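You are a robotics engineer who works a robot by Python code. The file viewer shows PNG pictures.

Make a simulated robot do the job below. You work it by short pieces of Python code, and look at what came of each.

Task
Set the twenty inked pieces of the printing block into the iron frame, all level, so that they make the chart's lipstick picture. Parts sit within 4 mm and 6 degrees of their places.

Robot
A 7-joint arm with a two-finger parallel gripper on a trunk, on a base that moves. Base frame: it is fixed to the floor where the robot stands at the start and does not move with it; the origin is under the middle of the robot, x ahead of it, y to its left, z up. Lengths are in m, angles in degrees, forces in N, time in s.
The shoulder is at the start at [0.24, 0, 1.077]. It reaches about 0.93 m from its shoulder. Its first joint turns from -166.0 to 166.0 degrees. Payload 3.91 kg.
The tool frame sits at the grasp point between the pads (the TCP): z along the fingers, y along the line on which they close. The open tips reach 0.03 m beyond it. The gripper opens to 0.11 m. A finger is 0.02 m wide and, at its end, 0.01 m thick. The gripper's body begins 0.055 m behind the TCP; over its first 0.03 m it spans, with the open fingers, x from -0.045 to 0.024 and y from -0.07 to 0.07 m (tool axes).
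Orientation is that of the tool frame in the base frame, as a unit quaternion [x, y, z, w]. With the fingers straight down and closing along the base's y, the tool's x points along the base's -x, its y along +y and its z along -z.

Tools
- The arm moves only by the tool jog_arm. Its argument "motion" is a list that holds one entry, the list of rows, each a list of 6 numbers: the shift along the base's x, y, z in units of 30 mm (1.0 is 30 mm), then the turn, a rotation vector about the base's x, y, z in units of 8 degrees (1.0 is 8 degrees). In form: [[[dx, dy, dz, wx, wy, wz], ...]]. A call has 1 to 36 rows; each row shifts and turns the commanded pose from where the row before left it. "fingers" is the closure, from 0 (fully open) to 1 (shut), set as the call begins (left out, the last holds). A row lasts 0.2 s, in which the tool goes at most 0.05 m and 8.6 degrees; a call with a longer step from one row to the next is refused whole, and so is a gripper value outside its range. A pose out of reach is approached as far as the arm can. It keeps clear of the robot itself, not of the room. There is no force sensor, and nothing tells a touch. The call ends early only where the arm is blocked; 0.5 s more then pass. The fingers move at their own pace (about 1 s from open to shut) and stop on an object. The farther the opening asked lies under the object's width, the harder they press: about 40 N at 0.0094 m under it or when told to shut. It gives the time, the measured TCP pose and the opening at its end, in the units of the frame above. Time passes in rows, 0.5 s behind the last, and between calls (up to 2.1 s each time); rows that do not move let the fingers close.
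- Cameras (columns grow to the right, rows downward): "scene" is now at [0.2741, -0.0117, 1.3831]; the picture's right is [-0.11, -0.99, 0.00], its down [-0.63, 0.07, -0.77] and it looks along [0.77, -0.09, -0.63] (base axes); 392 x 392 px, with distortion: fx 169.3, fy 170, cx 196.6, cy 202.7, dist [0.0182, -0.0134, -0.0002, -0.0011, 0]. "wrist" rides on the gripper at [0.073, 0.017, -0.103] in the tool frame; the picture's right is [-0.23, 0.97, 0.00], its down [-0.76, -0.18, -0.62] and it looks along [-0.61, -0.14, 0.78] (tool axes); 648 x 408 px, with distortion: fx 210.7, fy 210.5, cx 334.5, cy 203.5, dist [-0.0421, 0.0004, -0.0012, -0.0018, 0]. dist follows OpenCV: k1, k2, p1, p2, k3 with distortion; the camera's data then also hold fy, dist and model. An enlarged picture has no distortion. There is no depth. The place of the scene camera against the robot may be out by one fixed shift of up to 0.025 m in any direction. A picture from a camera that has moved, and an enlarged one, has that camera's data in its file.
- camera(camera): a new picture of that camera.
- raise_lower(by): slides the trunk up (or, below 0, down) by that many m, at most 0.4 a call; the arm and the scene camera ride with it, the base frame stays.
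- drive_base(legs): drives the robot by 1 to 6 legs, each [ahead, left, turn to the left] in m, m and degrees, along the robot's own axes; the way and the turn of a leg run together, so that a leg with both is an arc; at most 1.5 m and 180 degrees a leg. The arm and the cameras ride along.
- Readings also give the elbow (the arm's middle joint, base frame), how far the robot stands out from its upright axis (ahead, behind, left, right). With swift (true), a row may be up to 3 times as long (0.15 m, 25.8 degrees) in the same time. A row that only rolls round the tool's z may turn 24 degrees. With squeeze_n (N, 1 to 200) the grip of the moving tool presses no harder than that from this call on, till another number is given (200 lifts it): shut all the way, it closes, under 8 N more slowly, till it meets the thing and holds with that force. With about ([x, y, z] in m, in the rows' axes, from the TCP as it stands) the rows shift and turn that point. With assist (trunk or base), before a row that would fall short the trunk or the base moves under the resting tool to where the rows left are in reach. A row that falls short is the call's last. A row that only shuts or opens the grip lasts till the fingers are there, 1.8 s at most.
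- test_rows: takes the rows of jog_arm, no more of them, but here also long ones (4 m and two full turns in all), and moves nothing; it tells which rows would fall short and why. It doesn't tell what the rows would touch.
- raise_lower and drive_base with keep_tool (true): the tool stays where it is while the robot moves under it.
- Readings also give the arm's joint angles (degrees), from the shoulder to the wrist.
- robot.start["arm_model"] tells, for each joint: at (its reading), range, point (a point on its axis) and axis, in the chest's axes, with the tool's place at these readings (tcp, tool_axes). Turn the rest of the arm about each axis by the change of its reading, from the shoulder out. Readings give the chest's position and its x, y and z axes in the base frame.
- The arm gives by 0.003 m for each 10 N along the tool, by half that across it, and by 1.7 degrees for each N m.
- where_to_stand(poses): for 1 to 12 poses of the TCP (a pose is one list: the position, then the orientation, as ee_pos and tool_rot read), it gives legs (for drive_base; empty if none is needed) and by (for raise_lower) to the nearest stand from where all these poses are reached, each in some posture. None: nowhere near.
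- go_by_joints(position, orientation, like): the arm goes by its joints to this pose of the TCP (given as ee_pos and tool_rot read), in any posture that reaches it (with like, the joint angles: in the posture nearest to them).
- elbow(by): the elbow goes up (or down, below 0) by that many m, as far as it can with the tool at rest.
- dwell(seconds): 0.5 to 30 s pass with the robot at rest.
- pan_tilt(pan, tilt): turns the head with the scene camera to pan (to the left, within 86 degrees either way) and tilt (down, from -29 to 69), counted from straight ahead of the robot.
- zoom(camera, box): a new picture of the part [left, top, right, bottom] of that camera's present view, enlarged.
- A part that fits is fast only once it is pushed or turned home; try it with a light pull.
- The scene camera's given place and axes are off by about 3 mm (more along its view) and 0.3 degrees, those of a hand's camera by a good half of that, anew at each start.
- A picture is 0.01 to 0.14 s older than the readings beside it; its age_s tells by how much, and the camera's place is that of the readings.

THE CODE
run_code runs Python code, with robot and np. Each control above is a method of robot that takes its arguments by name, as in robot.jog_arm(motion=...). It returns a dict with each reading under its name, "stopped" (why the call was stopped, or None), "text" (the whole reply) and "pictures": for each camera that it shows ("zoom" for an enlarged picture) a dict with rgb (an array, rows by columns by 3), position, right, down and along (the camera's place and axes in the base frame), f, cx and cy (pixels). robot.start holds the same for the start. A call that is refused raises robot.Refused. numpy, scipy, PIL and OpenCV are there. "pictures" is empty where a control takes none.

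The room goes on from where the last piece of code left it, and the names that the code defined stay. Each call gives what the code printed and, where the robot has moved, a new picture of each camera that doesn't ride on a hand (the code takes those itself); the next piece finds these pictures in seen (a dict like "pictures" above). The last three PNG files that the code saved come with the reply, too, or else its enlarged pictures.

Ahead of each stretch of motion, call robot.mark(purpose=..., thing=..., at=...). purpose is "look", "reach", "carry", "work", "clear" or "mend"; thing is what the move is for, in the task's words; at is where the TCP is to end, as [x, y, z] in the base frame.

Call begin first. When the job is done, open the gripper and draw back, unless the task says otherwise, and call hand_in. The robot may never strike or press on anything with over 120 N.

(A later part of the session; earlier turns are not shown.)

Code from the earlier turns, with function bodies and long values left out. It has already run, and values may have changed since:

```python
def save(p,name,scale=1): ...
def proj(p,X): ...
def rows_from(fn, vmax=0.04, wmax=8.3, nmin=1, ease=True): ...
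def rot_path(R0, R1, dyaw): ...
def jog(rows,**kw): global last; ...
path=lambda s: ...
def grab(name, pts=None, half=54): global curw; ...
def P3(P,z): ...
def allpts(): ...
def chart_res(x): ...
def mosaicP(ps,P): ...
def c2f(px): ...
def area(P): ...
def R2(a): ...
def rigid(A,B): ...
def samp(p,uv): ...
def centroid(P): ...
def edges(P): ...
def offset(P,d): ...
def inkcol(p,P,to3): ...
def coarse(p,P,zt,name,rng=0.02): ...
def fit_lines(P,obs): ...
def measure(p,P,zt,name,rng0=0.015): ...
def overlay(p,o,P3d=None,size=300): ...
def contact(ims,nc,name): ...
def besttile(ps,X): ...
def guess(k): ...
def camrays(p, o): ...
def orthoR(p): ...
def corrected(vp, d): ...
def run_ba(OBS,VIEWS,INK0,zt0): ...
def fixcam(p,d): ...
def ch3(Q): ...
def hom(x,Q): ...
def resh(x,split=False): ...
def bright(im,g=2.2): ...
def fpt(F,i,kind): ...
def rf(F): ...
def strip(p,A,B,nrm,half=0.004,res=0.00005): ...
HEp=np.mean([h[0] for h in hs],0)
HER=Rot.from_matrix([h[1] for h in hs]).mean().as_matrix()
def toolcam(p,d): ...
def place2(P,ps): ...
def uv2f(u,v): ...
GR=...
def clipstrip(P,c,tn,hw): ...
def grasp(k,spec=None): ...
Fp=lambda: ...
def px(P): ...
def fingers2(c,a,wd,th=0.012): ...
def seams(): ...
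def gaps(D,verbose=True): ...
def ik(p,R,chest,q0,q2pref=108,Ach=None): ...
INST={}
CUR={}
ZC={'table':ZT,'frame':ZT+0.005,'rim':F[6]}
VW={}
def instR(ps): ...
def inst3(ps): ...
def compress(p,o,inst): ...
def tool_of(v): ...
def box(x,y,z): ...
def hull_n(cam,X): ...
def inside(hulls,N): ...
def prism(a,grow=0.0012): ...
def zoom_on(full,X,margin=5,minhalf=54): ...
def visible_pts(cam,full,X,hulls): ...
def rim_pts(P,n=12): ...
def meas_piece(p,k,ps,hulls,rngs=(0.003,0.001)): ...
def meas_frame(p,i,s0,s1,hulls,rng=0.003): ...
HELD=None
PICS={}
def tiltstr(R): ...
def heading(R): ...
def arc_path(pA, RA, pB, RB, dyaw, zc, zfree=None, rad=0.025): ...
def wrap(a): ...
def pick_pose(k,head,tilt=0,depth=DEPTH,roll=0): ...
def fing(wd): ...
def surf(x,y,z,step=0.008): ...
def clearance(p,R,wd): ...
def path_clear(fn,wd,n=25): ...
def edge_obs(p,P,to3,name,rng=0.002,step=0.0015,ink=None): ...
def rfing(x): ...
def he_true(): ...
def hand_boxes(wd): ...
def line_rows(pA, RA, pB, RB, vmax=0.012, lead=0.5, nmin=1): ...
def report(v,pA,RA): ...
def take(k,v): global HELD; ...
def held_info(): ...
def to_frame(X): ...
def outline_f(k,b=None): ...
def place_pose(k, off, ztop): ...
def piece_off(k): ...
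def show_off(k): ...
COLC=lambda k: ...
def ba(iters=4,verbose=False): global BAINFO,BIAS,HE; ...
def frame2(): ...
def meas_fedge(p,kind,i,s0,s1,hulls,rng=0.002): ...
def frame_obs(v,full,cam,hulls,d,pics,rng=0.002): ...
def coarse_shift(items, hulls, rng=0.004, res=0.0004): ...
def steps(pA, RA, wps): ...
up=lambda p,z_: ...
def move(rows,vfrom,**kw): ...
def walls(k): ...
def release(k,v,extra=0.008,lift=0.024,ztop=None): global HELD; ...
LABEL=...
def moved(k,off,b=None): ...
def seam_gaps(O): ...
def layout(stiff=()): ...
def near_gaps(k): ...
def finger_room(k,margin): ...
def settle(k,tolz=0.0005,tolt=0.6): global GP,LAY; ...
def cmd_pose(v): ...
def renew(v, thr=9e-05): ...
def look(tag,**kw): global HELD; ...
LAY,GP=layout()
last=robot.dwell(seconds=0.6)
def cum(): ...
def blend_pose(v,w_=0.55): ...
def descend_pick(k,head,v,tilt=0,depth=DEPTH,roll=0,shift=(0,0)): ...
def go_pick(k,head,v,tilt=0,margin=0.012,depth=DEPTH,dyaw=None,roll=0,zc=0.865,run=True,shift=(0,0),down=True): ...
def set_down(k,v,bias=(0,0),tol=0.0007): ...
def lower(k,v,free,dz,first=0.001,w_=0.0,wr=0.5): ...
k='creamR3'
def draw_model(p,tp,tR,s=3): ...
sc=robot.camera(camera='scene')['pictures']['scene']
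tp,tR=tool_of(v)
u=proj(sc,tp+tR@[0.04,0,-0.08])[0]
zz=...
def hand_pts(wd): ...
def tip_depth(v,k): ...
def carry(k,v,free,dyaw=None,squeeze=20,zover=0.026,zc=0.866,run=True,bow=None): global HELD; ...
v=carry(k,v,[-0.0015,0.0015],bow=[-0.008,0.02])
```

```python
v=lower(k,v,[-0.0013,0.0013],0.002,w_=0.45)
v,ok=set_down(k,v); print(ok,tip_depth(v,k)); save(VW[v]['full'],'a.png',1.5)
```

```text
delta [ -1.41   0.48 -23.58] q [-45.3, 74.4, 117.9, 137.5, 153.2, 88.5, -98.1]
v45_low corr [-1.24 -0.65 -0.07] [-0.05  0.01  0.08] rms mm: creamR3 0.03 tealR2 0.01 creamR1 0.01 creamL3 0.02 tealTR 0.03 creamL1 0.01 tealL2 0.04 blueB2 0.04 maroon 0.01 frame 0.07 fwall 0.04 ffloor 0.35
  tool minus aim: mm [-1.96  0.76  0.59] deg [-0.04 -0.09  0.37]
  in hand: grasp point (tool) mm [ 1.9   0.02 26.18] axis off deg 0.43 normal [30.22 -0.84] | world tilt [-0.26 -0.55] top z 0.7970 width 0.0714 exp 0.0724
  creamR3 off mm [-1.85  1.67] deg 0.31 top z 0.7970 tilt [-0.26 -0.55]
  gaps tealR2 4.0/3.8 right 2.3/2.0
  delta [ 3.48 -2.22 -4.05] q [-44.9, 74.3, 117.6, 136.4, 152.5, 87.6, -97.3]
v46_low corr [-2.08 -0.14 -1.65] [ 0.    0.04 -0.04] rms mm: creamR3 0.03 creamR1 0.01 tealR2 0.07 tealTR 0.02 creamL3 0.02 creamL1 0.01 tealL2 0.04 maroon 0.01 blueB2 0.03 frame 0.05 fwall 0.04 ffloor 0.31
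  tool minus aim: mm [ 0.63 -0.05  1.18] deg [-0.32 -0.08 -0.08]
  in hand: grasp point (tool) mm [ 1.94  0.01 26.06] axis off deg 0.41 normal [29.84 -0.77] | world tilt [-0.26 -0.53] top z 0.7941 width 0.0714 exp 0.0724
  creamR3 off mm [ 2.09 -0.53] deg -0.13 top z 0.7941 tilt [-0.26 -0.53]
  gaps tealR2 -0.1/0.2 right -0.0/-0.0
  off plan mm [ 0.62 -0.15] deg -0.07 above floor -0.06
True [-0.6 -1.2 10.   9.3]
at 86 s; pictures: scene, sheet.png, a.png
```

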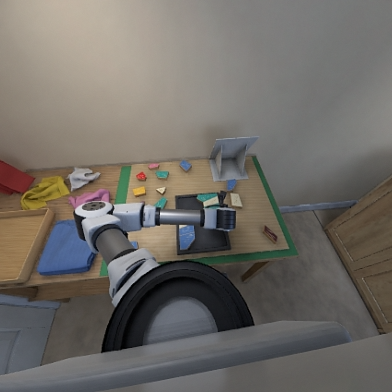

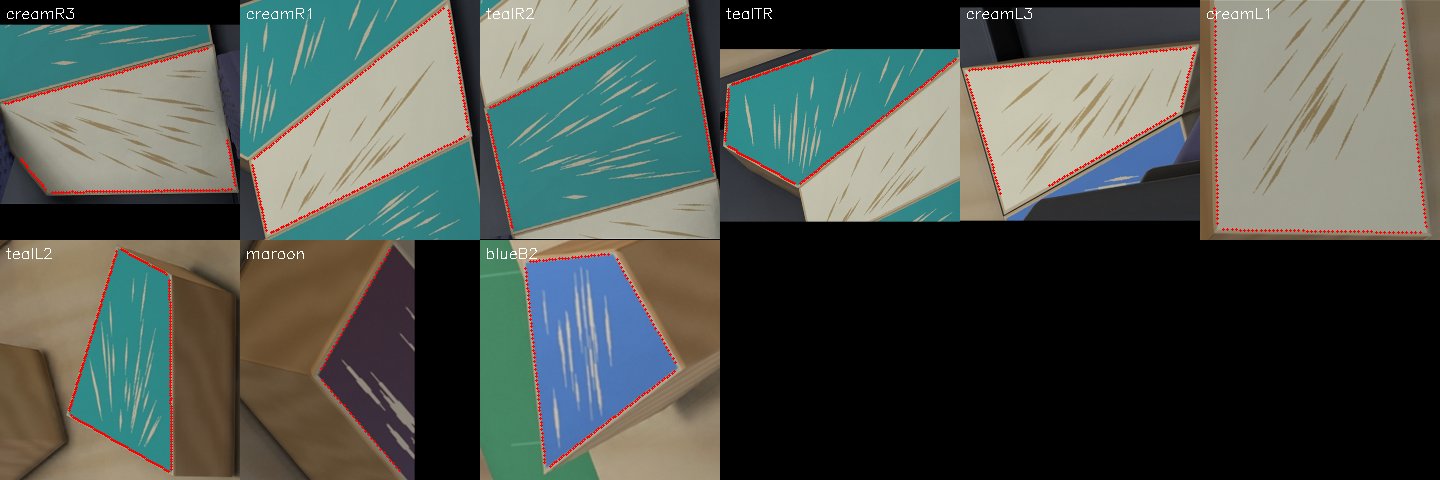

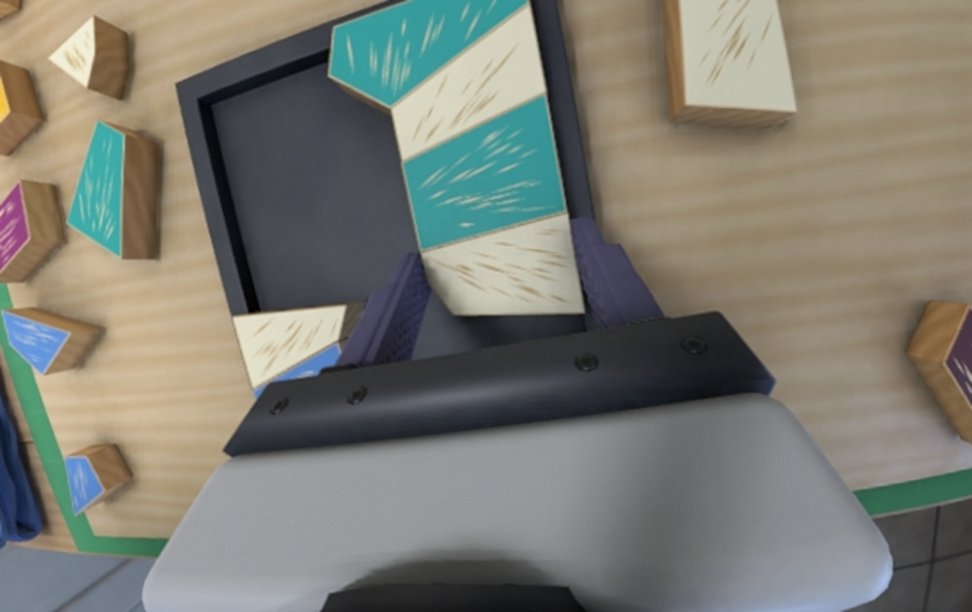

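```python
v=release(k,v); assert settle(k,tolt=0.9)
k='tealTL'; v=go_pick(k,-16,v,tilt=6); print(tip_depth(v,k)); save(VW[v]['full'],'a.png',1.5)
print(LAY[k]*[1000,1000,57.3],[(a,b,round(float(g),2)) for a,b,g in GP if k in(a,b)])
carry(k,v,[-0.002,-0.002],dyaw=-166,run=False,zover=0.02)
```

```text
v47_left corr [-1.19 -0.08 -0.66] [-0.02  0.03  0.03] rms mm: creamR3 0.01 tealR2 0.08 creamR1 0.02 tealTR 0.03 creamL1 0.01 creamL3 0.01 tealL2 0.04 creamT 0.04 maroon 0.04 frame 0.07 fwall 0.03 ffloor 0.28
  creamR3 off mm [ 2.11 -0.53] deg -0.08 top z 0.7938 tilt [-0.04 -0.01]
  level creamR3 dz -0.35 mm, tilt 0.04
  gaps tealR2 -0.1/0.2 right -0.1/-0.1
tealTL pick [1.2   0.011 0.812] turn -14 13 rows; clear [0.125 0.04 ] [0.213 0.04 ] finger room (np.float64(0.0223), 'pink') every row is in reach
  q [-36.2, 82.5, 98.3, 56.3, 92.1, 72.9, -4.9]
v48_hover corr [0.14 0.15 0.19] [ 0.07  0.05 -0.04] rms mm: tealTL 0.02 pink 0.01 blueR4 0.01 red 0.01 tealR2 0.02
  tool minus aim: mm [-0.77 -0.66  0.44] deg [-0.02  0.   -0.07]
v49_down corr [-1.04 -0.84 -1.58] [ 0.06  0.03 -0.08] rms mm: tealTL 0.01 pink 0.01 blueR4 0.01 red 0.01
  tool minus aim: mm [-0.31  1.37  0.16] deg [ 0.04 -0.15 -0.01]
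  in hand: grasp point (tool) mm [ 0.94  1.28 23.84] axis off deg 0.01 normal [ 6.13 -0.08] | world tilt [0.   0.01] top z 0.7883 width 0.0843 exp 0.0721
[5.2 5.1 7.3 7.2]
[-0.6124  0.3293 -0.151 ] [('creamT', 'tealTL', 0.91), ('creamT', 'tealTL', 0.9), ('creamL1', 'tealTL', 0.74), ('creamL1', 'tealTL', 0.66), ('tealTL', 'left', 0.18), ('tealTL', 'far', 0.64), ('tealTL', 'far', 0.8), ('tealTL', 'left', 0.07)]
tealTL carry to [ 0.997 -0.102  0.838] turn -166 23 rows; clear [0.137 0.039] every row is in reach
at 92 s; pictures: scene, sheet.png, a.png
```

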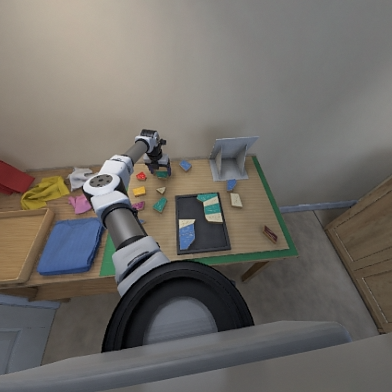

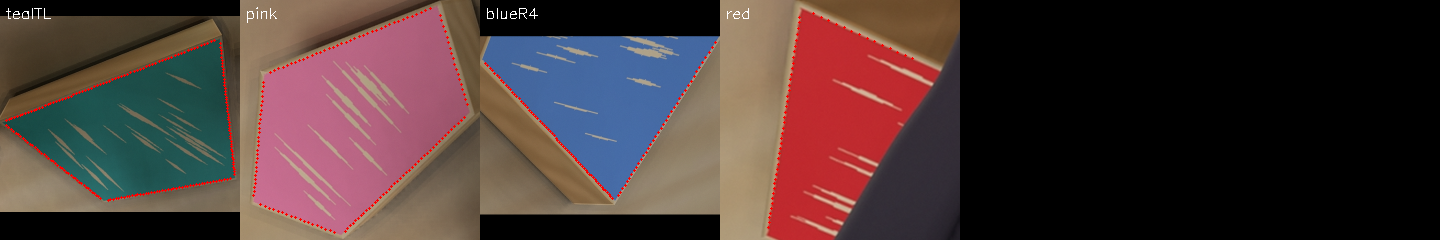

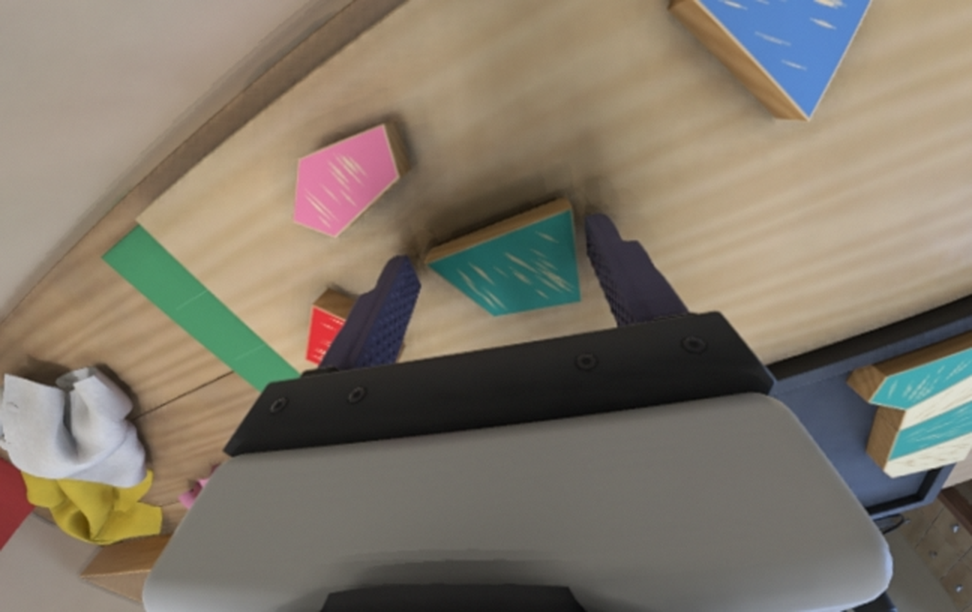

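```python
renew.__defaults__=(0.000065,)
v=carry(k,v,[-0.002,-0.002],dyaw=-166,zover=0.02)
v=lower(k,v,[-0.0012,-0.0015],0.002,w_=0.45)
v,ok=set_down(k,v,bias=(0.0002,0)); print(ok); save(VW[v]['full'],'a.png',1.5)
```

```text
tealTL carry to [ 0.997 -0.102  0.838] turn -166 23 rows; clear [0.137 0.039] every row is in reach
  q [-47.8, 85.7, 104.1, 102.5, 92.5, 80.9, 127.3] 0.0709
v50_over corr [ 0.68 -0.3  -1.29] [ 0.05 -0.08  0.08] rms mm: tealTL 0.00 tealL2 0.04 tealR2 0.07 creamR3 0.03 creamR1 0.02 creamL3 0.01 tealTR 0.06 creamL1 0.02 purple 0.01 frame 0.03 fwall 0.07
  tool minus aim: mm [ 0.74  0.36 -0.21] deg [ 0.1  -0.05 -0.07]
  in hand: grasp point (tool) mm [ 0.81 -0.06 23.6 ] axis off deg 0.12 normal [6.12 0.03] | world tilt [-0.01 -0.04] top z 0.8142 width 0.0709 exp 0.0721
  tealTL off mm [-1.71 -1.19] deg -0.10 top z 0.8142 tilt [-0.01 -0.04]
  gaps left 1.7/1.6 far 1.8/1.9
  delta [  0.25   0.15 -18.12] q [-47.4, 84.4, 105.6, 101.3, 93.9, 79.6, 127.6]
v51_low corr [-0.42 -0.14 -0.01] [0.08 0.03 0.05] rms mm: tealTL 0.00 tealL2 0.05 tealR2 0.07 creamR1 0.02 creamR3 0.02 tealTR 0.05 creamL1 0.02 yellow 0.02 purple 0.01 frame 0.04 fwall 0.05 ffloor 0.15
  tool minus aim: mm [0.7  0.54 0.08] deg [-0.   -0.04  0.14]
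  in hand: grasp point (tool) mm [ 0.9   0.02 23.43] axis off deg 0.13 normal [ 5.96 -0.02] | world tilt [0.05 0.12] top z 0.7964 width 0.0709 exp 0.0721
  tealTL off mm [-1.21 -0.52] deg -0.01 top z 0.7964 tilt [0.05 0.12]
  gaps left 1.0/1.0 far 1.3/1.4
  delta [ 0.77  0.85 -3.53] q [-47.5, 84.3, 105.8, 101.1, 94.0, 79.4, 127.8]
v52_low corr [-0.23 -0.24  0.17] [ 0.02  0.04 -0.02] rms mm: tealTL 0.00 tealL2 0.04 tealR2 0.07 creamR1 0.02 creamR3 0.02 tealTR 0.04 creamL1 0.03 yellow 0.01 purple 0.02 frame 0.05 fwall 0.06 ffloor 0.13
  tool minus aim: mm [-0.64 -0.01  1.47] deg [0.03 0.09 0.13]
  in hand: grasp point (tool) mm [ 0.9   0.01 23.42] axis off deg 0.13 normal [ 5.94 -0.04] | world tilt [0.04 0.11] top z 0.7944 width 0.0709 exp 0.0721
  tealTL off mm [-1.11  0.32] deg -0.02 top z 0.7944 tilt [0.04 0.11]
  gaps left 0.2/0.1 far 1.2/1.3
  off plan mm [-0.5  -0.01] deg 0.13 above floor 0.16
True
at 100 s; pictures: scene, sheet.png, a.png
```

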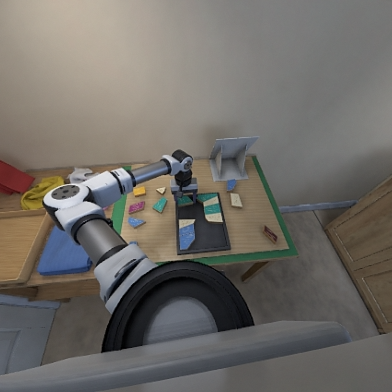

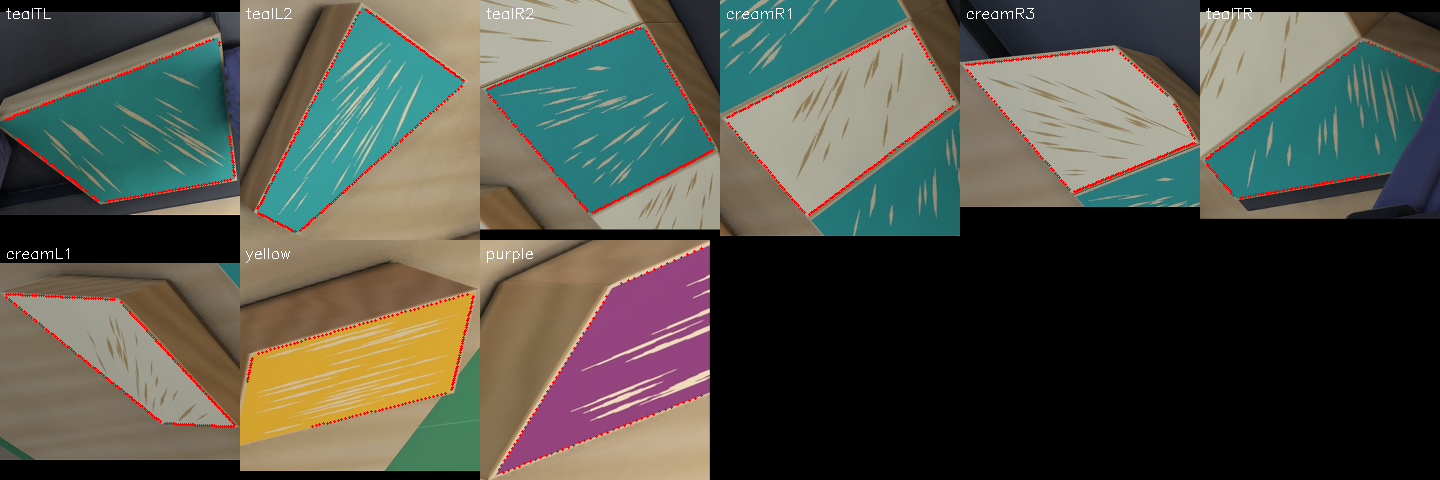

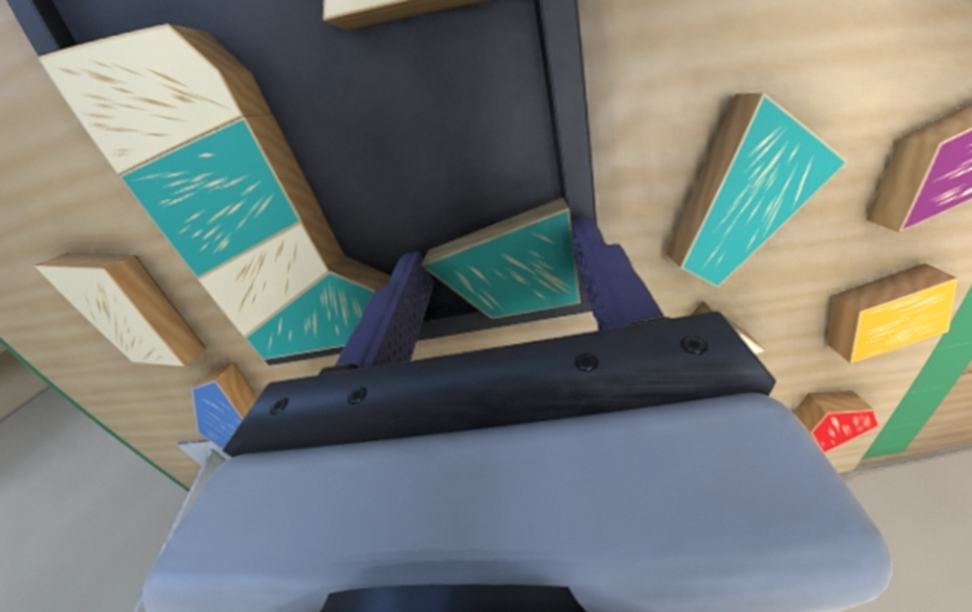

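```python
v=lower(k,v,[0.0007,0],0.0001,first=0.0)
v=release(k,v,extra=0.0065); assert settle(k)
k='creamL1'; v=go_pick(k,-107,v,dyaw=75,margin=0.011); print(tip_depth(v,k)); save(VW[v]['full'],'a.png',1.5)
print(LAY[k]*[1000,1000,57.3],[(a,b,round(float(g),2)) for a,b,g in GP if k in(a,b)])
carry(k,v,[-0.002,-0.002],run=False)
```

```text
delta [ 1.14  0.   -0.06] q [-47.4, 83.5, 105.1, 100.8, 94.6, 80.2, 127.9]
v53_low corr [-0.4  -0.22 -0.63] [ 0.08  0.01 -0.01] rms mm: tealTL 0.00 tealL2 0.05 tealR2 0.05 creamR1 0.01 creamR3 0.02 tealTR 0.04 creamL1 0.04 yellow 0.01 purple 0.01 frame 0.03 fwall 0.06 ffloor 0.11
  tool minus aim: mm [ 0.04 -0.66  0.06] deg [0.09 0.19 0.17]
  in hand: grasp point (tool) mm [ 0.91  0.02 23.4 ] axis off deg 0.13 normal [ 5.94 -0.03] | world tilt [0.09 0.2 ] top z 0.7944 width 0.0709 exp 0.0721
  tealTL off mm [ 0.03 -0.27] deg 0.02 top z 0.7944 tilt [0.09 0.2 ]
  gaps left 0.7/0.8 far 0.1/0.1
v54_left corr [ 0.64  0.39 -0.69] [-0.04 -0.01  0.  ] rms mm: tealTL 0.00 tealL2 0.02 tealR2 0.05 creamR3 0.01 creamR1 0.02 tealTR 0.03 creamL1 0.02 yellow 0.01 purple 0.02 frame 0.05 fwall 0.08 ffloor 0.04
  tealTL off mm [ 0.06 -0.37] deg 0.01 top z 0.7943 tilt [-0.01  0.1 ]
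  level tealTL dz 0.01 mm, tilt 0.10
  gaps left 0.8/0.8 far 0.1/0.1
creamL1 pick [ 0.979 -0.337  0.811] turn 75 11 rows; clear [0.099 0.241] [0.098 0.274] finger room (np.float64(0.010199999999999999), 'blueBR') every row is in reach
  q [-18.4, 81.6, 100.1, 95.7, 99.3, 80.9, 28.9]
v55_hover corr [ 0.92 -0.02 -0.3 ] [0.05 0.04 0.03] rms mm: creamL1 0.01 blueBR 0.02 frame 0.07 fwall 0.10 ffloor 0.08
  tool minus aim: mm [ 1.87  0.06 -1.05] deg [-0.09  0.15 -0.02]
v56_down corr [ 0.9  -0.05 -0.16] [-0.02  0.07 -0.  ] rms mm: creamL1 0.02 blueBR 0.02 frame 0.02 fwall 0.13 ffloor 0.04
  tool minus aim: mm [ 0.18  0.06 -0.78] deg [-0.17  0.11 -0.22]
  in hand: grasp point (tool) mm [ 0.04  0.15 22.21] axis off deg 0.21 normal [0.2  0.06] | world tilt [ 0.   -0.01] top z 0.7883 width 0.0832 exp 0.0724
[7.7 7.8 7.8 7.9]
[0.0536 0.0761 0.0518] [('creamL1', 'tealTL', 0.84), ('creamL1', 'tealTL', 0.91), ('creamL1', 'red', 1.47), ('creamL1', 'red', 1.21), ('creamL1', 'tealL2', 0.85), ('creamL1', 'tealL2', 0.88), ('creamL1', 'left', 0.41), ('creamL1', 'left', 0.5)]
creamL1 carry to [ 0.964 -0.101  0.842] turn -75 12 rows; clear [0.103 0.275] every row is in reach
at 106 s; pictures: scene, sheet.png, a.png
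```

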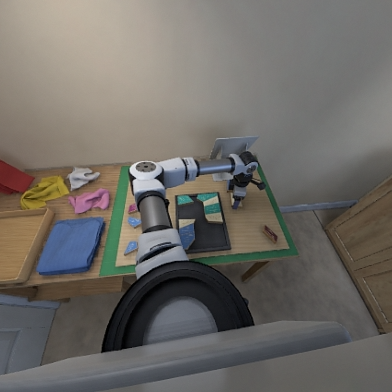

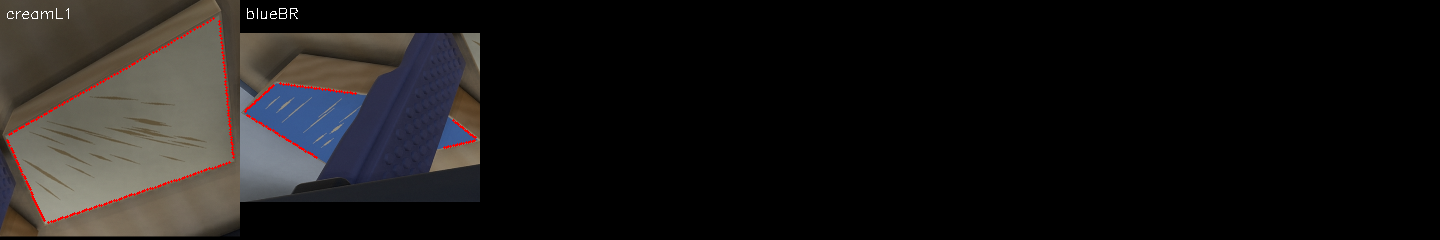

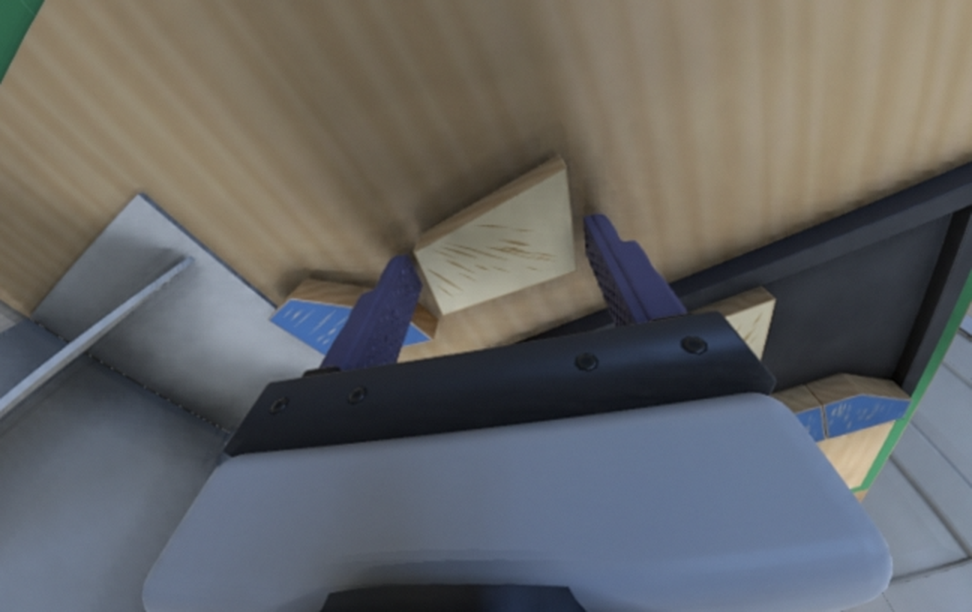

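```python
v=carry(k,v,[-0.002,-0.002])
v=lower(k,v,[-0.0015,-0.0012],0.002,w_=0.45)
v,ok=set_down(k,v,bias=(0.0003,0.0001)); print(ok); save(VW[v]['full'],'a.png',1.5)
```

```text
creamL1 carry to [ 0.964 -0.101  0.842] turn -75 12 rows; clear [0.103 0.275] every row is in reach
  q [-52.8, 88.6, 106.6, 114.2, 98.2, 75.8, 119.7] 0.0714
v57_over corr [-0.26 -0.24 -0.65] [0.05 0.02 0.06] rms mm: creamL1 0.02 creamL3 0.02 creamR3 0.02 tealR2 0.05 tealL2 0.03 creamR1 0.05 tealTL 0.03 tealTR 0.03 purple 0.03 frame 0.04 fwall 0.04 ffloor 0.05
  tool minus aim: mm [-0.65  0.46 -0.92] deg [ 0.08  0.02 -0.07]
  in hand: grasp point (tool) mm [ 0.09 -0.01 22.46] axis off deg -0.00 normal [0.74 0.06] | world tilt [ 0.06 -0.52] top z 0.8191 width 0.0714 exp 0.0724
  creamL1 off mm [-2.66 -1.35] deg -0.24 top z 0.8191 tilt [ 0.06 -0.52]
  gaps tealTL 3.6/4.0 left 1.9/1.8
  delta [  1.14   0.43 -23.13] q [-51.8, 86.9, 108.8, 112.1, 99.7, 74.4, 119.8]
v58_low corr [-0.22  0.15 -0.51] [ 0.06 -0.05  0.14] rms mm: creamL1 0.03 creamL3 0.02 creamR3 0.01 tealR2 0.04 creamR1 0.02 tealTL 0.03 tealL2 0.01 tealTR 0.02 purple 0.02 ffloor 0.11 frame 0.02
  tool minus aim: mm [ 0.69  0.05 -0.5 ] deg [0.14 0.07 0.23]
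  in hand: grasp point (tool) mm [-0.    0.01 22.67] axis off deg -0.10 normal [1.04 0.17] | world tilt [ 0.02 -0.23] top z 0.7956 width 0.0714 exp 0.0724
  creamL1 off mm [-0.71 -0.98] deg 0.20 top z 0.7956 tilt [ 0.02 -0.23]
  gaps tealTL 1.8/1.8 left 1.4/1.6
  delta [ 1.18  1.12 -2.58] q [-52.0, 86.8, 108.9, 111.8, 99.7, 74.2, 120.2]
v59_low corr [-1.1  -0.   -0.31] [ 0.07 -0.08 -0.01] rms mm: creamL1 0.03 creamL3 0.01 creamR3 0.01 tealR2 0.04 creamR1 0.01 tealL2 0.02 tealTL 0.02 tealTR 0.04 purple 0.01 ffloor 0.13 frame 0.03
  tool minus aim: mm [0.   0.15 1.43] deg [-0.11 -0.24  0.11]
  in hand: grasp point (tool) mm [-0.04  0.02 22.75] axis off deg -0.11 normal [1.15 0.19] | world tilt [-0.13 -0.35] top z 0.7943 width 0.0714 exp 0.0724
  creamL1 off mm [0.47 0.29] deg 0.14 top z 0.7943 tilt [-0.13 -0.35]
  gaps tealTL 0.4/0.4 left 0.2/0.3
  off plan mm [0.41 0.21] deg 0.09 above floor 0.01
True
at 111 s; pictures: scene, sheet.png, a.png
```

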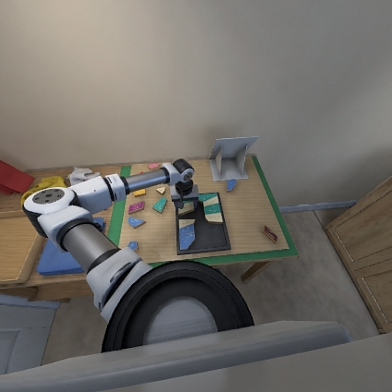

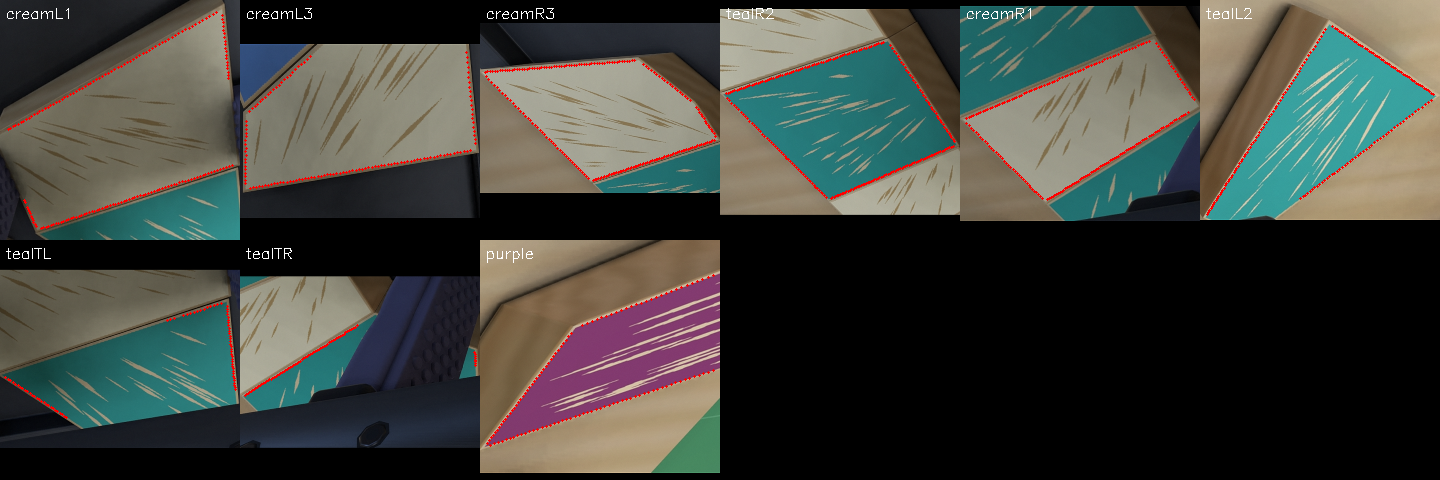

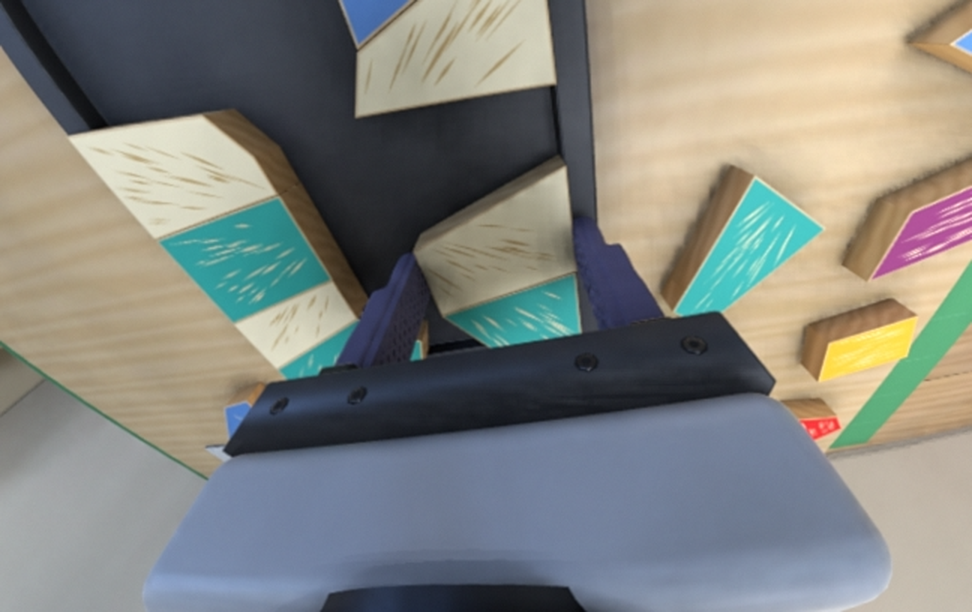

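```python
v=release(k,v); assert settle(k)
k='blueBR'; go_pick(k,-83,v,dyaw=99,run=False)
v=go_pick(k,-83,v,dyaw=99); print(tip_depth(v,k)); save(VW[v]['full'],'a.png',1.5)
print(LAY[k]*[1000,1000,57.3],[(a,b,round(float(g),2)) for a,b,g in GP if k in(a,b)])
carry(k,v,[0.002,0.002],run=False,zover=0.022)
```

```text
v60_left corr [-1.35  0.2   0.15] [0.01 0.07 0.04] rms mm: creamL1 0.01 creamL3 0.02 tealTL 0.02 creamR3 0.01 tealR2 0.04 creamR1 0.04 tealL2 0.03 tealTR 0.03 purple 0.01 frame 0.04 fwall 0.10 ffloor 0.05
  creamL1 off mm [-0.21  0.23] deg 0.08 top z 0.7943 tilt [ 0.   -0.28]
  level creamL1 dz -0.08 mm, tilt 0.28
  gaps tealTL 1.1/1.1 left 0.2/0.3
blueBR pick [ 1.071 -0.335  0.811] turn 99 14 rows; clear [0.023 0.184] [0.021 0.184] finger room (np.float64(0.2021), 'blueR4') every row is in reach
blueBR pick [ 1.071 -0.335  0.811] turn 99 14 rows; clear [0.023 0.184] [0.021 0.184] finger room (np.float64(0.2021), 'blueR4') every row is in reach
  q [-12.8, 81.9, 98.3, 76.0, 96.1, 79.9, 18.6]
v61_hover corr [ 0.96 -0.42  0.52] [ 0.02  0.01 -0.03] rms mm: blueBR 0.01 fwall 0.30 ffloor 0.28
  tool minus aim: mm [-1.15  1.33 -0.95] deg [-0.14 -0.18  0.03]
v62_down corr [-0.22  1.    0.72] [ 0.02 -0.   -0.01] rms mm: blueBR 0.00
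  tool minus aim: mm [-0.43 -0.34  0.54] deg [-0.23 -0.22 -0.07]
  in hand: grasp point (tool) mm [-0.38 -0.39 23.53] axis off deg 0.07 normal [ 0.26 -0.18] | world tilt [ 0. -0.] top z 0.7884 width 0.0745 exp 0.0625
[6.5 6.3 6.6 6.4]
[ 2.1038 -0.0929 -0.3924] [('blueB2', 'blueBR', 1.19), ('blueB2', 'blueBR', 0.81), ('blueBR', 'blueR4', 0.77), ('blueBR', 'blueR4', 0.81), ('blueBR', 'maroon', 1.08), ('blueBR', 'maroon', 1.13), ('blueBR', 'right', 0.0), ('blueBR', 'right', 0.21), ('blueBR', 'near', 2.04), ('blueBR', 'near', 2.16)]
blueBR carry to [ 0.808 -0.215  0.84 ] turn -99 15 rows; clear [0.02  0.183] every row is in reach
at 117 s; pictures: scene, sheet.png, a.png
```

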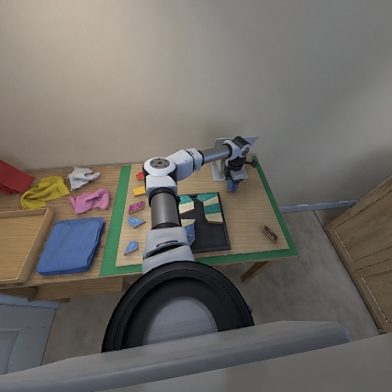

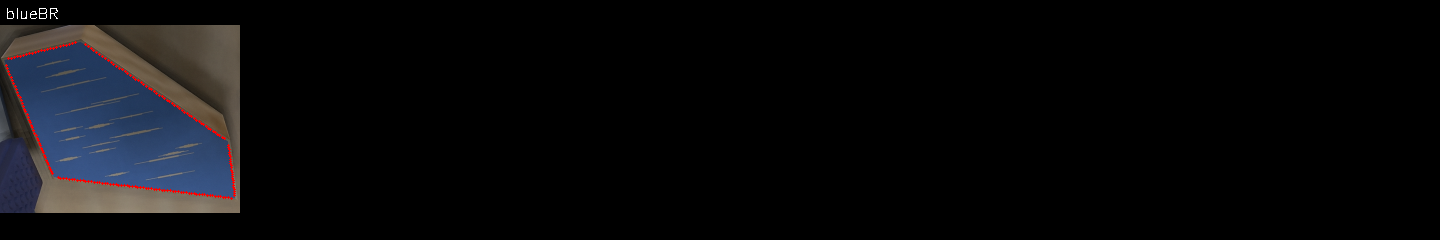

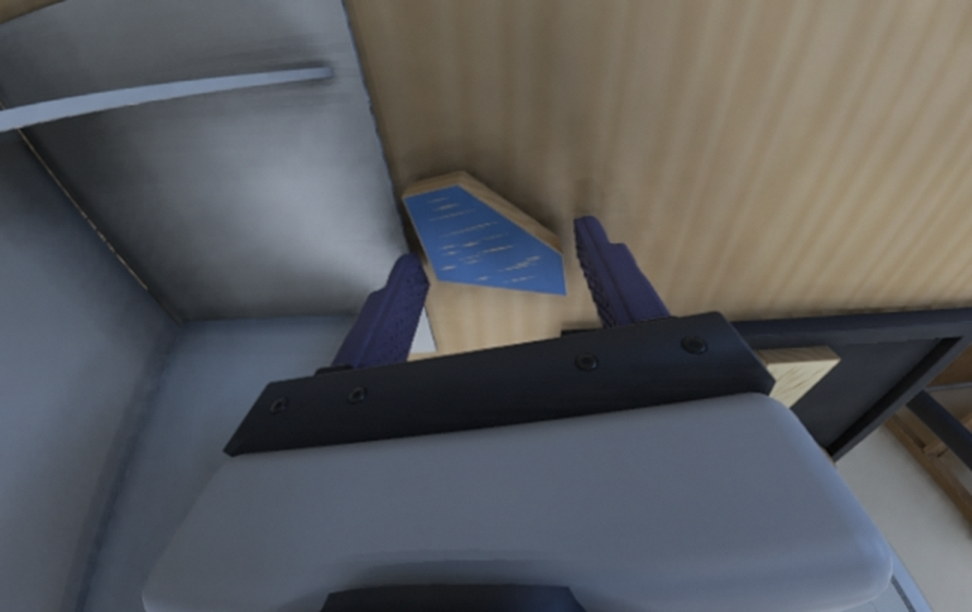

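```python
v=carry(k,v,[0.001,0.002],zover=0.022)
v=lower(k,v,[0.0003,0.0015],0.002,w_=0.45)
v,ok=set_down(k,v,bias=(-0.0003,0.0)); print(ok); save(VW[v]['full'],'a.png',1.5)
```

```text
blueBR carry to [ 0.807 -0.215  0.84 ] turn -99 15 rows; clear [0.02  0.183] every row is in reach
  q [-40.8, 89.4, 111.8, 137.0, 106.7, 75.4, 84.4] 0.0613
v63_over corr [ 0.3  -0.66  0.39] [ 0.05 -0.03  0.05] rms mm: blueBR 0.00 blueBL 0.02 blueL4 0.02 maroon 0.05 creamL3 0.05 purple 0.10 frame 0.12
  tool minus aim: mm [-0.84  0.58 -0.6 ] deg [-0.24 -0.14 -0.28]
  in hand: grasp point (tool) mm [-0.53 -0.19 23.45] axis off deg 0.06 normal [-0.23  0.1 ] | world tilt [-0.5   0.36] top z 0.8159 width 0.0613 exp 0.0625
  blueBR off mm [2.44 2.29] deg -0.68 top z 0.8159 tilt [-0.5   0.36]
  gaps right 2.3/2.8 near 2.2/2.5
  delta [ -0.62  -0.85 -19.71] q [-39.7, 88.0, 114.7, 135.7, 109.5, 74.7, 83.1]
v64_low corr [0.59 0.58 0.01] [0.05 0.07 0.04] rms mm: blueBR 0.00 blueBL 0.01 blueL4 0.02 maroon 0.04 frame 0.07
  tool minus aim: mm [-1.14  0.36 -0.08] deg [0.06 0.34 0.26]
  in hand: grasp point (tool) mm [-0.54 -0.2  23.43] axis off deg 0.07 normal [-0.17  0.08] | world tilt [0.08 0.28] top z 0.7964 width 0.0613 exp 0.0625
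  blueBR off mm [1.14 1.71] deg -0.12 top z 0.7964 tilt [0.08 0.28]
  gaps right 1.9/1.9 near 1.2/1.2
  delta [ 0.5  -1.82 -3.23] q [-39.4, 87.9, 115.0, 135.5, 110.3, 74.5, 83.3]
v65_low corr [-0.45 -0.53 -0.61] [ 0.06  0.09 -0.03] rms mm: blueBR 0.00 blueBL 0.01 blueL4 0.01 maroon 0.02 frame 0.06
  tool minus aim: mm [1.24 0.64 1.1 ] deg [ 0.   -0.24 -0.23]
  in hand: grasp point (tool) mm [-0.53 -0.19 23.4 ] axis off deg 0.05 normal [-0.25  0.09] | world tilt [-0.   -0.16] top z 0.7942 width 0.0613 exp 0.0625
  blueBR off mm [3.1  0.63] deg -0.64 top z 0.7942 tilt [-0.   -0.16]
  gaps right 0.7/1.1 near 2.9/3.1
  off plan mm [1.   0.72] deg -0.25 above floor -0.20
False
at 124 s; pictures: scene, sheet.png, a.png
```

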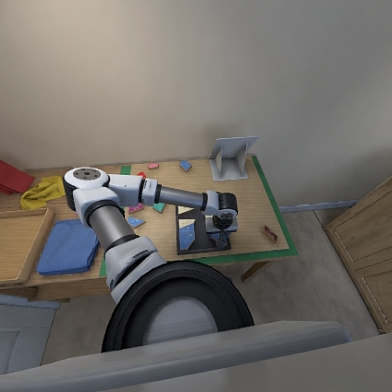

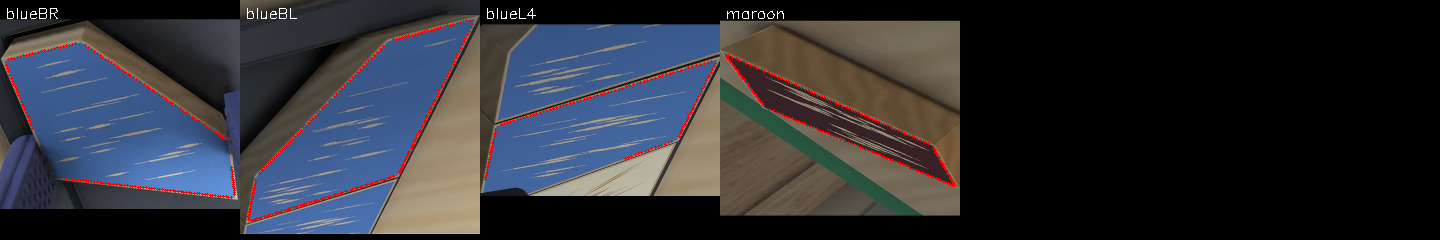

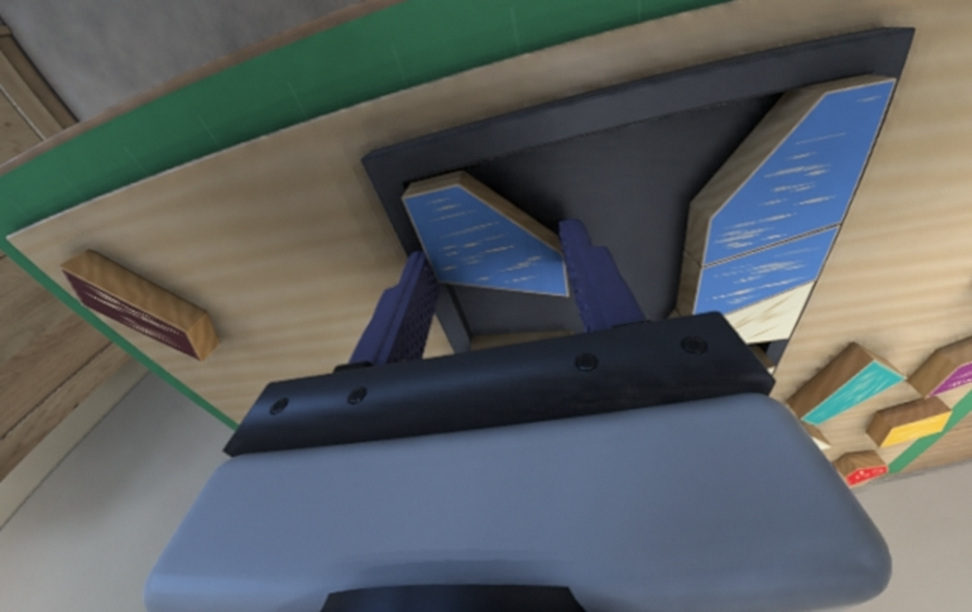

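```python
C=cum(); X=[];Y=[];X2=[]
for i in range(3,len(C)):
    n_,e,er,m=C[i]
    if np.linalg.norm(m['d'][:2])<0.006 and m['d'][2]<0.001:
        mean=np.mean([c[1] for c in C[max(1,i-14):i]],0); meanr=np.mean([c[2] for c in C[max(1,i-14):i]],0)
        X.append(np.r_[C[i-1][1]-mean,C[i-1][2]-meanr,m['d'][:2]*1000,abs(m['d'][2])>0.01]); Y.append(np.r_[e-C[i-1][1],er-C[i-1][2]])
X=np.array(X);Y=np.array(Y)
for big in (1,0):
    m=X[:,8]==big
    print('after long move' if big else 'small', m.sum())
    for c in range(6):
        b=X[m,c]@Y[m,c]/(X[m,c]@X[m,c]); print('  axis',c,'slope %.2f'%b,'sd before %.2f after %.2f'%(np.sqrt(np.mean(Y[m,c]**2)),np.std(Y[m,c]-b*X[m,c])),'mean %.2f'%np.mean(Y[m,c]-b*X[m,c]), ('vs delta %.2f'%(X[m,6+c]@Y[m,c]/(X[m,6+c]@X[m,6+c])) if c<2 else ''))
for n_,e,er,m in C[-24:]: print(n_.ljust(10),'cmd',(m['d']*1000).round(1),'cum err',e.round(2),er.round(2))
```

```text
after long move 18
  axis 0 slope -0.52 sd before 1.08 after 0.80 mean -0.06 vs delta 0.70
  axis 1 slope -0.81 sd before 1.11 after 0.60 mean 0.15 vs delta 0.74
  axis 2 slope -0.46 sd before 0.83 after 0.57 mean 0.04 
  axis 3 slope -0.82 sd before 0.17 after 0.13 mean 0.01 
  axis 4 slope -0.32 sd before 0.13 after 0.13 mean 0.00 
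  axis 5 slope -0.90 sd before 0.22 after 0.18 mean 0.05 
small 11
  axis 0 slope -0.49 sd before 0.54 after 0.21 mean 0.08 vs delta 0.13
  axis 1 slope -0.27 sd before 0.36 after 0.32 mean 0.04 vs delta -0.06
  axis 2 slope -0.41 sd before 1.16 after 0.36 mean 1.06 
  axis 3 slope -0.34 sd before 0.15 after 0.14 mean -0.02 
  axis 4 slope -1.14 sd before 0.18 after 0.12 mean -0.02 
  axis 5 slope -0.62 sd before 0.17 after 0.13 mean -0.01 
v42_hover  cmd [ 275.2 -110.3   -7. ] cum err [-3.08 -1.46  1.11] [-0.11 -0.02 -0.05]
v43_down   cmd [  1.1   1.2 -22.1] cum err [-1.7   0.55  0.35] [ 0.01 -0.12 -0.02]
v44_over   cmd [-282.5   -6.6   31.4] cum err [ 0.68 -0.67  0.93] [-0.15 -0.08 -0.06]
v45_low    cmd [ -1.4   0.5 -23.6] cum err [-1.99  0.6   1.56] [-0.09 -0.14  0.38]
v46_low    cmd [ 3.5 -2.2 -4. ] cum err [-1.38  0.56  2.74] [-0.35 -0.17  0.16]
v47_left   cmd [ 0.  0. 24.] cum err [-1.98 -0.14  1.07] [0.   0.07 0.16]
v48_hover  cmd [311.6 226.4  -3.7] cum err [-1.73 -0.45  1.32] [ 0.04 -0.06  0.04]
v49_down   cmd [  0.3   0.4 -22.2] cum err [-1.6   1.23  1.21] [ 0.07 -0.21  0.08]
v50_over   cmd [-202.8 -113.3   26.1] cum err [-0.19  0.62  0.76] [0.05 0.01 0.04]
v51_low    cmd [  0.2   0.1 -18.1] cum err [0.17 1.03 0.95] [ 0.02 -0.08  0.21]
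v52_low    cmd [ 0.8  0.9 -3.5] cum err [-0.47  1.02  2.41] [0.04 0.01 0.28]
v53_low    cmd [ 1.1  0.  -0.1] cum err [-0.44  0.36  2.45] [0.11 0.15 0.36]
v54_left   cmd [ 0.  0. 24.] cum err [0.81 0.82 0.96] [0.09 0.1  0.34]
v55_hover  cmd [ -20.1 -235.7   -7.2] cum err [0.81 0.33 0.31] [-0.04  0.14  0.12]
v56_down   cmd [ -0.9  -0.1 -21.5] cum err [0.04 0.39 0.06] [-0.18  0.15 -0.08]
v57_over   cmd [-14.9 235.3  30.9] cum err [-1.46  0.74  0.24] [0.06 0.02 0.05]
v58_low    cmd [  1.1   0.4 -23.1] cum err [-0.48  0.59  0.05] [0.17 0.08 0.31]
v59_low    cmd [ 1.2  1.1 -2.6] cum err [-0.49  0.74  1.47] [-0.02 -0.2   0.33]
v60_left   cmd [ 0.  0. 24.] cum err [-0.96  1.24  0.76] [-0.12 -0.11  0.25]
v61_hover  cmd [ 105.3 -235.4   -7.2] cum err [-1.76  1.8  -0.05] [-0.15 -0.18  0.18]
v62_down   cmd [  0.6  -0.7 -21.5] cum err [-1.64  0.83  0.96] [-0.3  -0.3   0.11]
v63_over   cmd [-265.1  120.4   28.1] cum err [-1.58  1.25  0.17] [-0.25 -0.14 -0.12]
v64_low    cmd [ -0.6  -0.8 -19.7] cum err [-2.33  1.4   0.33] [-0.08  0.25  0.27]
v65_low    cmd [ 0.5 -1.8 -3.2] cum err [-1.09  2.04  1.42] [-0.06 -0.12 -0.02]
at 124 s; pictures: none, as the robot has not moved
```

```python
lower.__defaults__=(0.001,0.35,0.65)
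def set_down(k,v,bias=(0,0),tol=0.0007):
    v=lower(k,v,list(bias),-0.0010,first=0.0)
    o,z_=piece_off(k); e=o-LAY[k]; print('  off plan mm',(e[:2]*1000).round(2),'deg %.2f'%np.degrees(e[2]),'above floor %.2f'%((z_-ZC['frame'])*1000))
    return v,(np.abs(e[:2]).max()<tol and abs(np.degrees(e[2]))<0.6 and z_-ZC['frame']<0.0012)
v=lower(k,v,[-0.0004,-0.0001],0.0001,first=0.0,w_=0.2)
o,z_=piece_off(k); e=o-LAY[k]
assert np.abs(e[:2]).max()<0.001
v=release(k,v); assert settle(k)
k='tealL2'; v=go_pick(k,-130,v,dyaw=52); print(tip_depth(v,k)); save(VW[v]['full'],'a.png',1.5)
print(LAY[k]*[1000,1000,57.3],[(a,b,round(float(g),2)) for a,b,g in GP if k in(a,b)])
carry(k,v,[-0.0004,-0.004],run=False,dyaw=128)
```

```text
delta [-1.44 -0.52  0.44] q [-39.2, 87.9, 115.0, 135.6, 110.4, 74.6, 82.9]
v66_low corr [0.23 0.28 0.41] [-0.05  0.02  0.07] rms mm: blueBR 0.00 blueBL 0.01 blueL4 0.01 maroon 0.02 frame 0.06
  tool minus aim: mm [ 0.25 -0.01 -0.26] deg [ 0.04 -0.15 -0.22]
  in hand: grasp point (tool) mm [-0.54 -0.19 23.41] axis off deg 0.05 normal [-0.24  0.08] | world tilt [ 0.05 -0.16] top z 0.7942 width 0.0613 exp 0.0625
  blueBR off mm [ 2.   -0.16] deg -0.60 top z 0.7942 tilt [ 0.05 -0.16]
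  gaps right -0.1/0.3 near 1.9/2.1
v67_left corr [ 0.02  0.07 -0.52] [-0.03  0.03  0.1 ] rms mm: blueBR 0.00 blueBL 0.01 blueL4 0.01 maroon 0.05 creamL3 0.03 creamR3 0.02 purple 0.08 frame 0.08
  blueBR off mm [ 1.53 -0.1 ] deg -0.45 top z 0.7944 tilt [ 0.09 -0.08]
  level blueBR dz -0.07 mm, tilt 0.09
  gaps right 0.0/0.3 near 1.4/1.6
tealL2 pick [1.005 0.019 0.811] turn 52 11 rows; clear [0.23  0.262] [0.258 0.262] finger room (np.float64(0.0201), 'creamT') every row is in reach
  q [-62.0, 90.2, 107.5, 104.4, 94.1, 72.9, 87.8]
v68_hover corr [-0.17  0.65 -0.26] [-0.01  0.06  0.05] rms mm: tealL2 0.02 tealTL 0.03 blueB1 0.03 creamL1 0.02 creamT 0.03 blueR4 0.03 blueB2 0.02 frame 0.03 fwall 0.09 ffloor 0.04
  tool minus aim: mm [-2.83 -0.34  1.22] deg [-0.15  0.01 -0.15]
v69_down corr [-0.32 -1.31  0.2 ] [-0.07 -0.06  0.08] rms mm: tealL2 0.02 tealTL 0.02 creamL1 0.01 blueB1 0.02 blueR4 0.01 frame 0.03 fwall 0.08 ffloor 0.05
  tool minus aim: mm [-0.08  1.6  -0.07] deg [-0.14 -0.01 -0.25]
  in hand: grasp point (tool) mm [ 1.12 -1.06 22.92] axis off deg 0.25 normal [ 0.09 -0.09] | world tilt [-0.01  0.  ] top z 0.7885 width 0.0846 exp 0.0724
[7.1 7.  7.2 7. ]
[-0.0503  0.2334  0.0868] [('creamL1', 'tealL2', 0.77), ('creamL1', 'tealL2', 0.73), ('tealL2', 'yellow', 1.03), ('tealL2', 'yellow', 0.91), ('creamL3', 'tealL2', 0.77), ('creamL3', 'tealL2', 0.76), ('tealL2', 'left', 0.29), ('tealL2', 'left', 0.34)]
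tealL2 carry to [ 0.916 -0.102  0.843] turn 128 18 rows; clear [0.179 0.261] every row is in reach
at 129 s; pictures: scene, sheet.png, a.png
```

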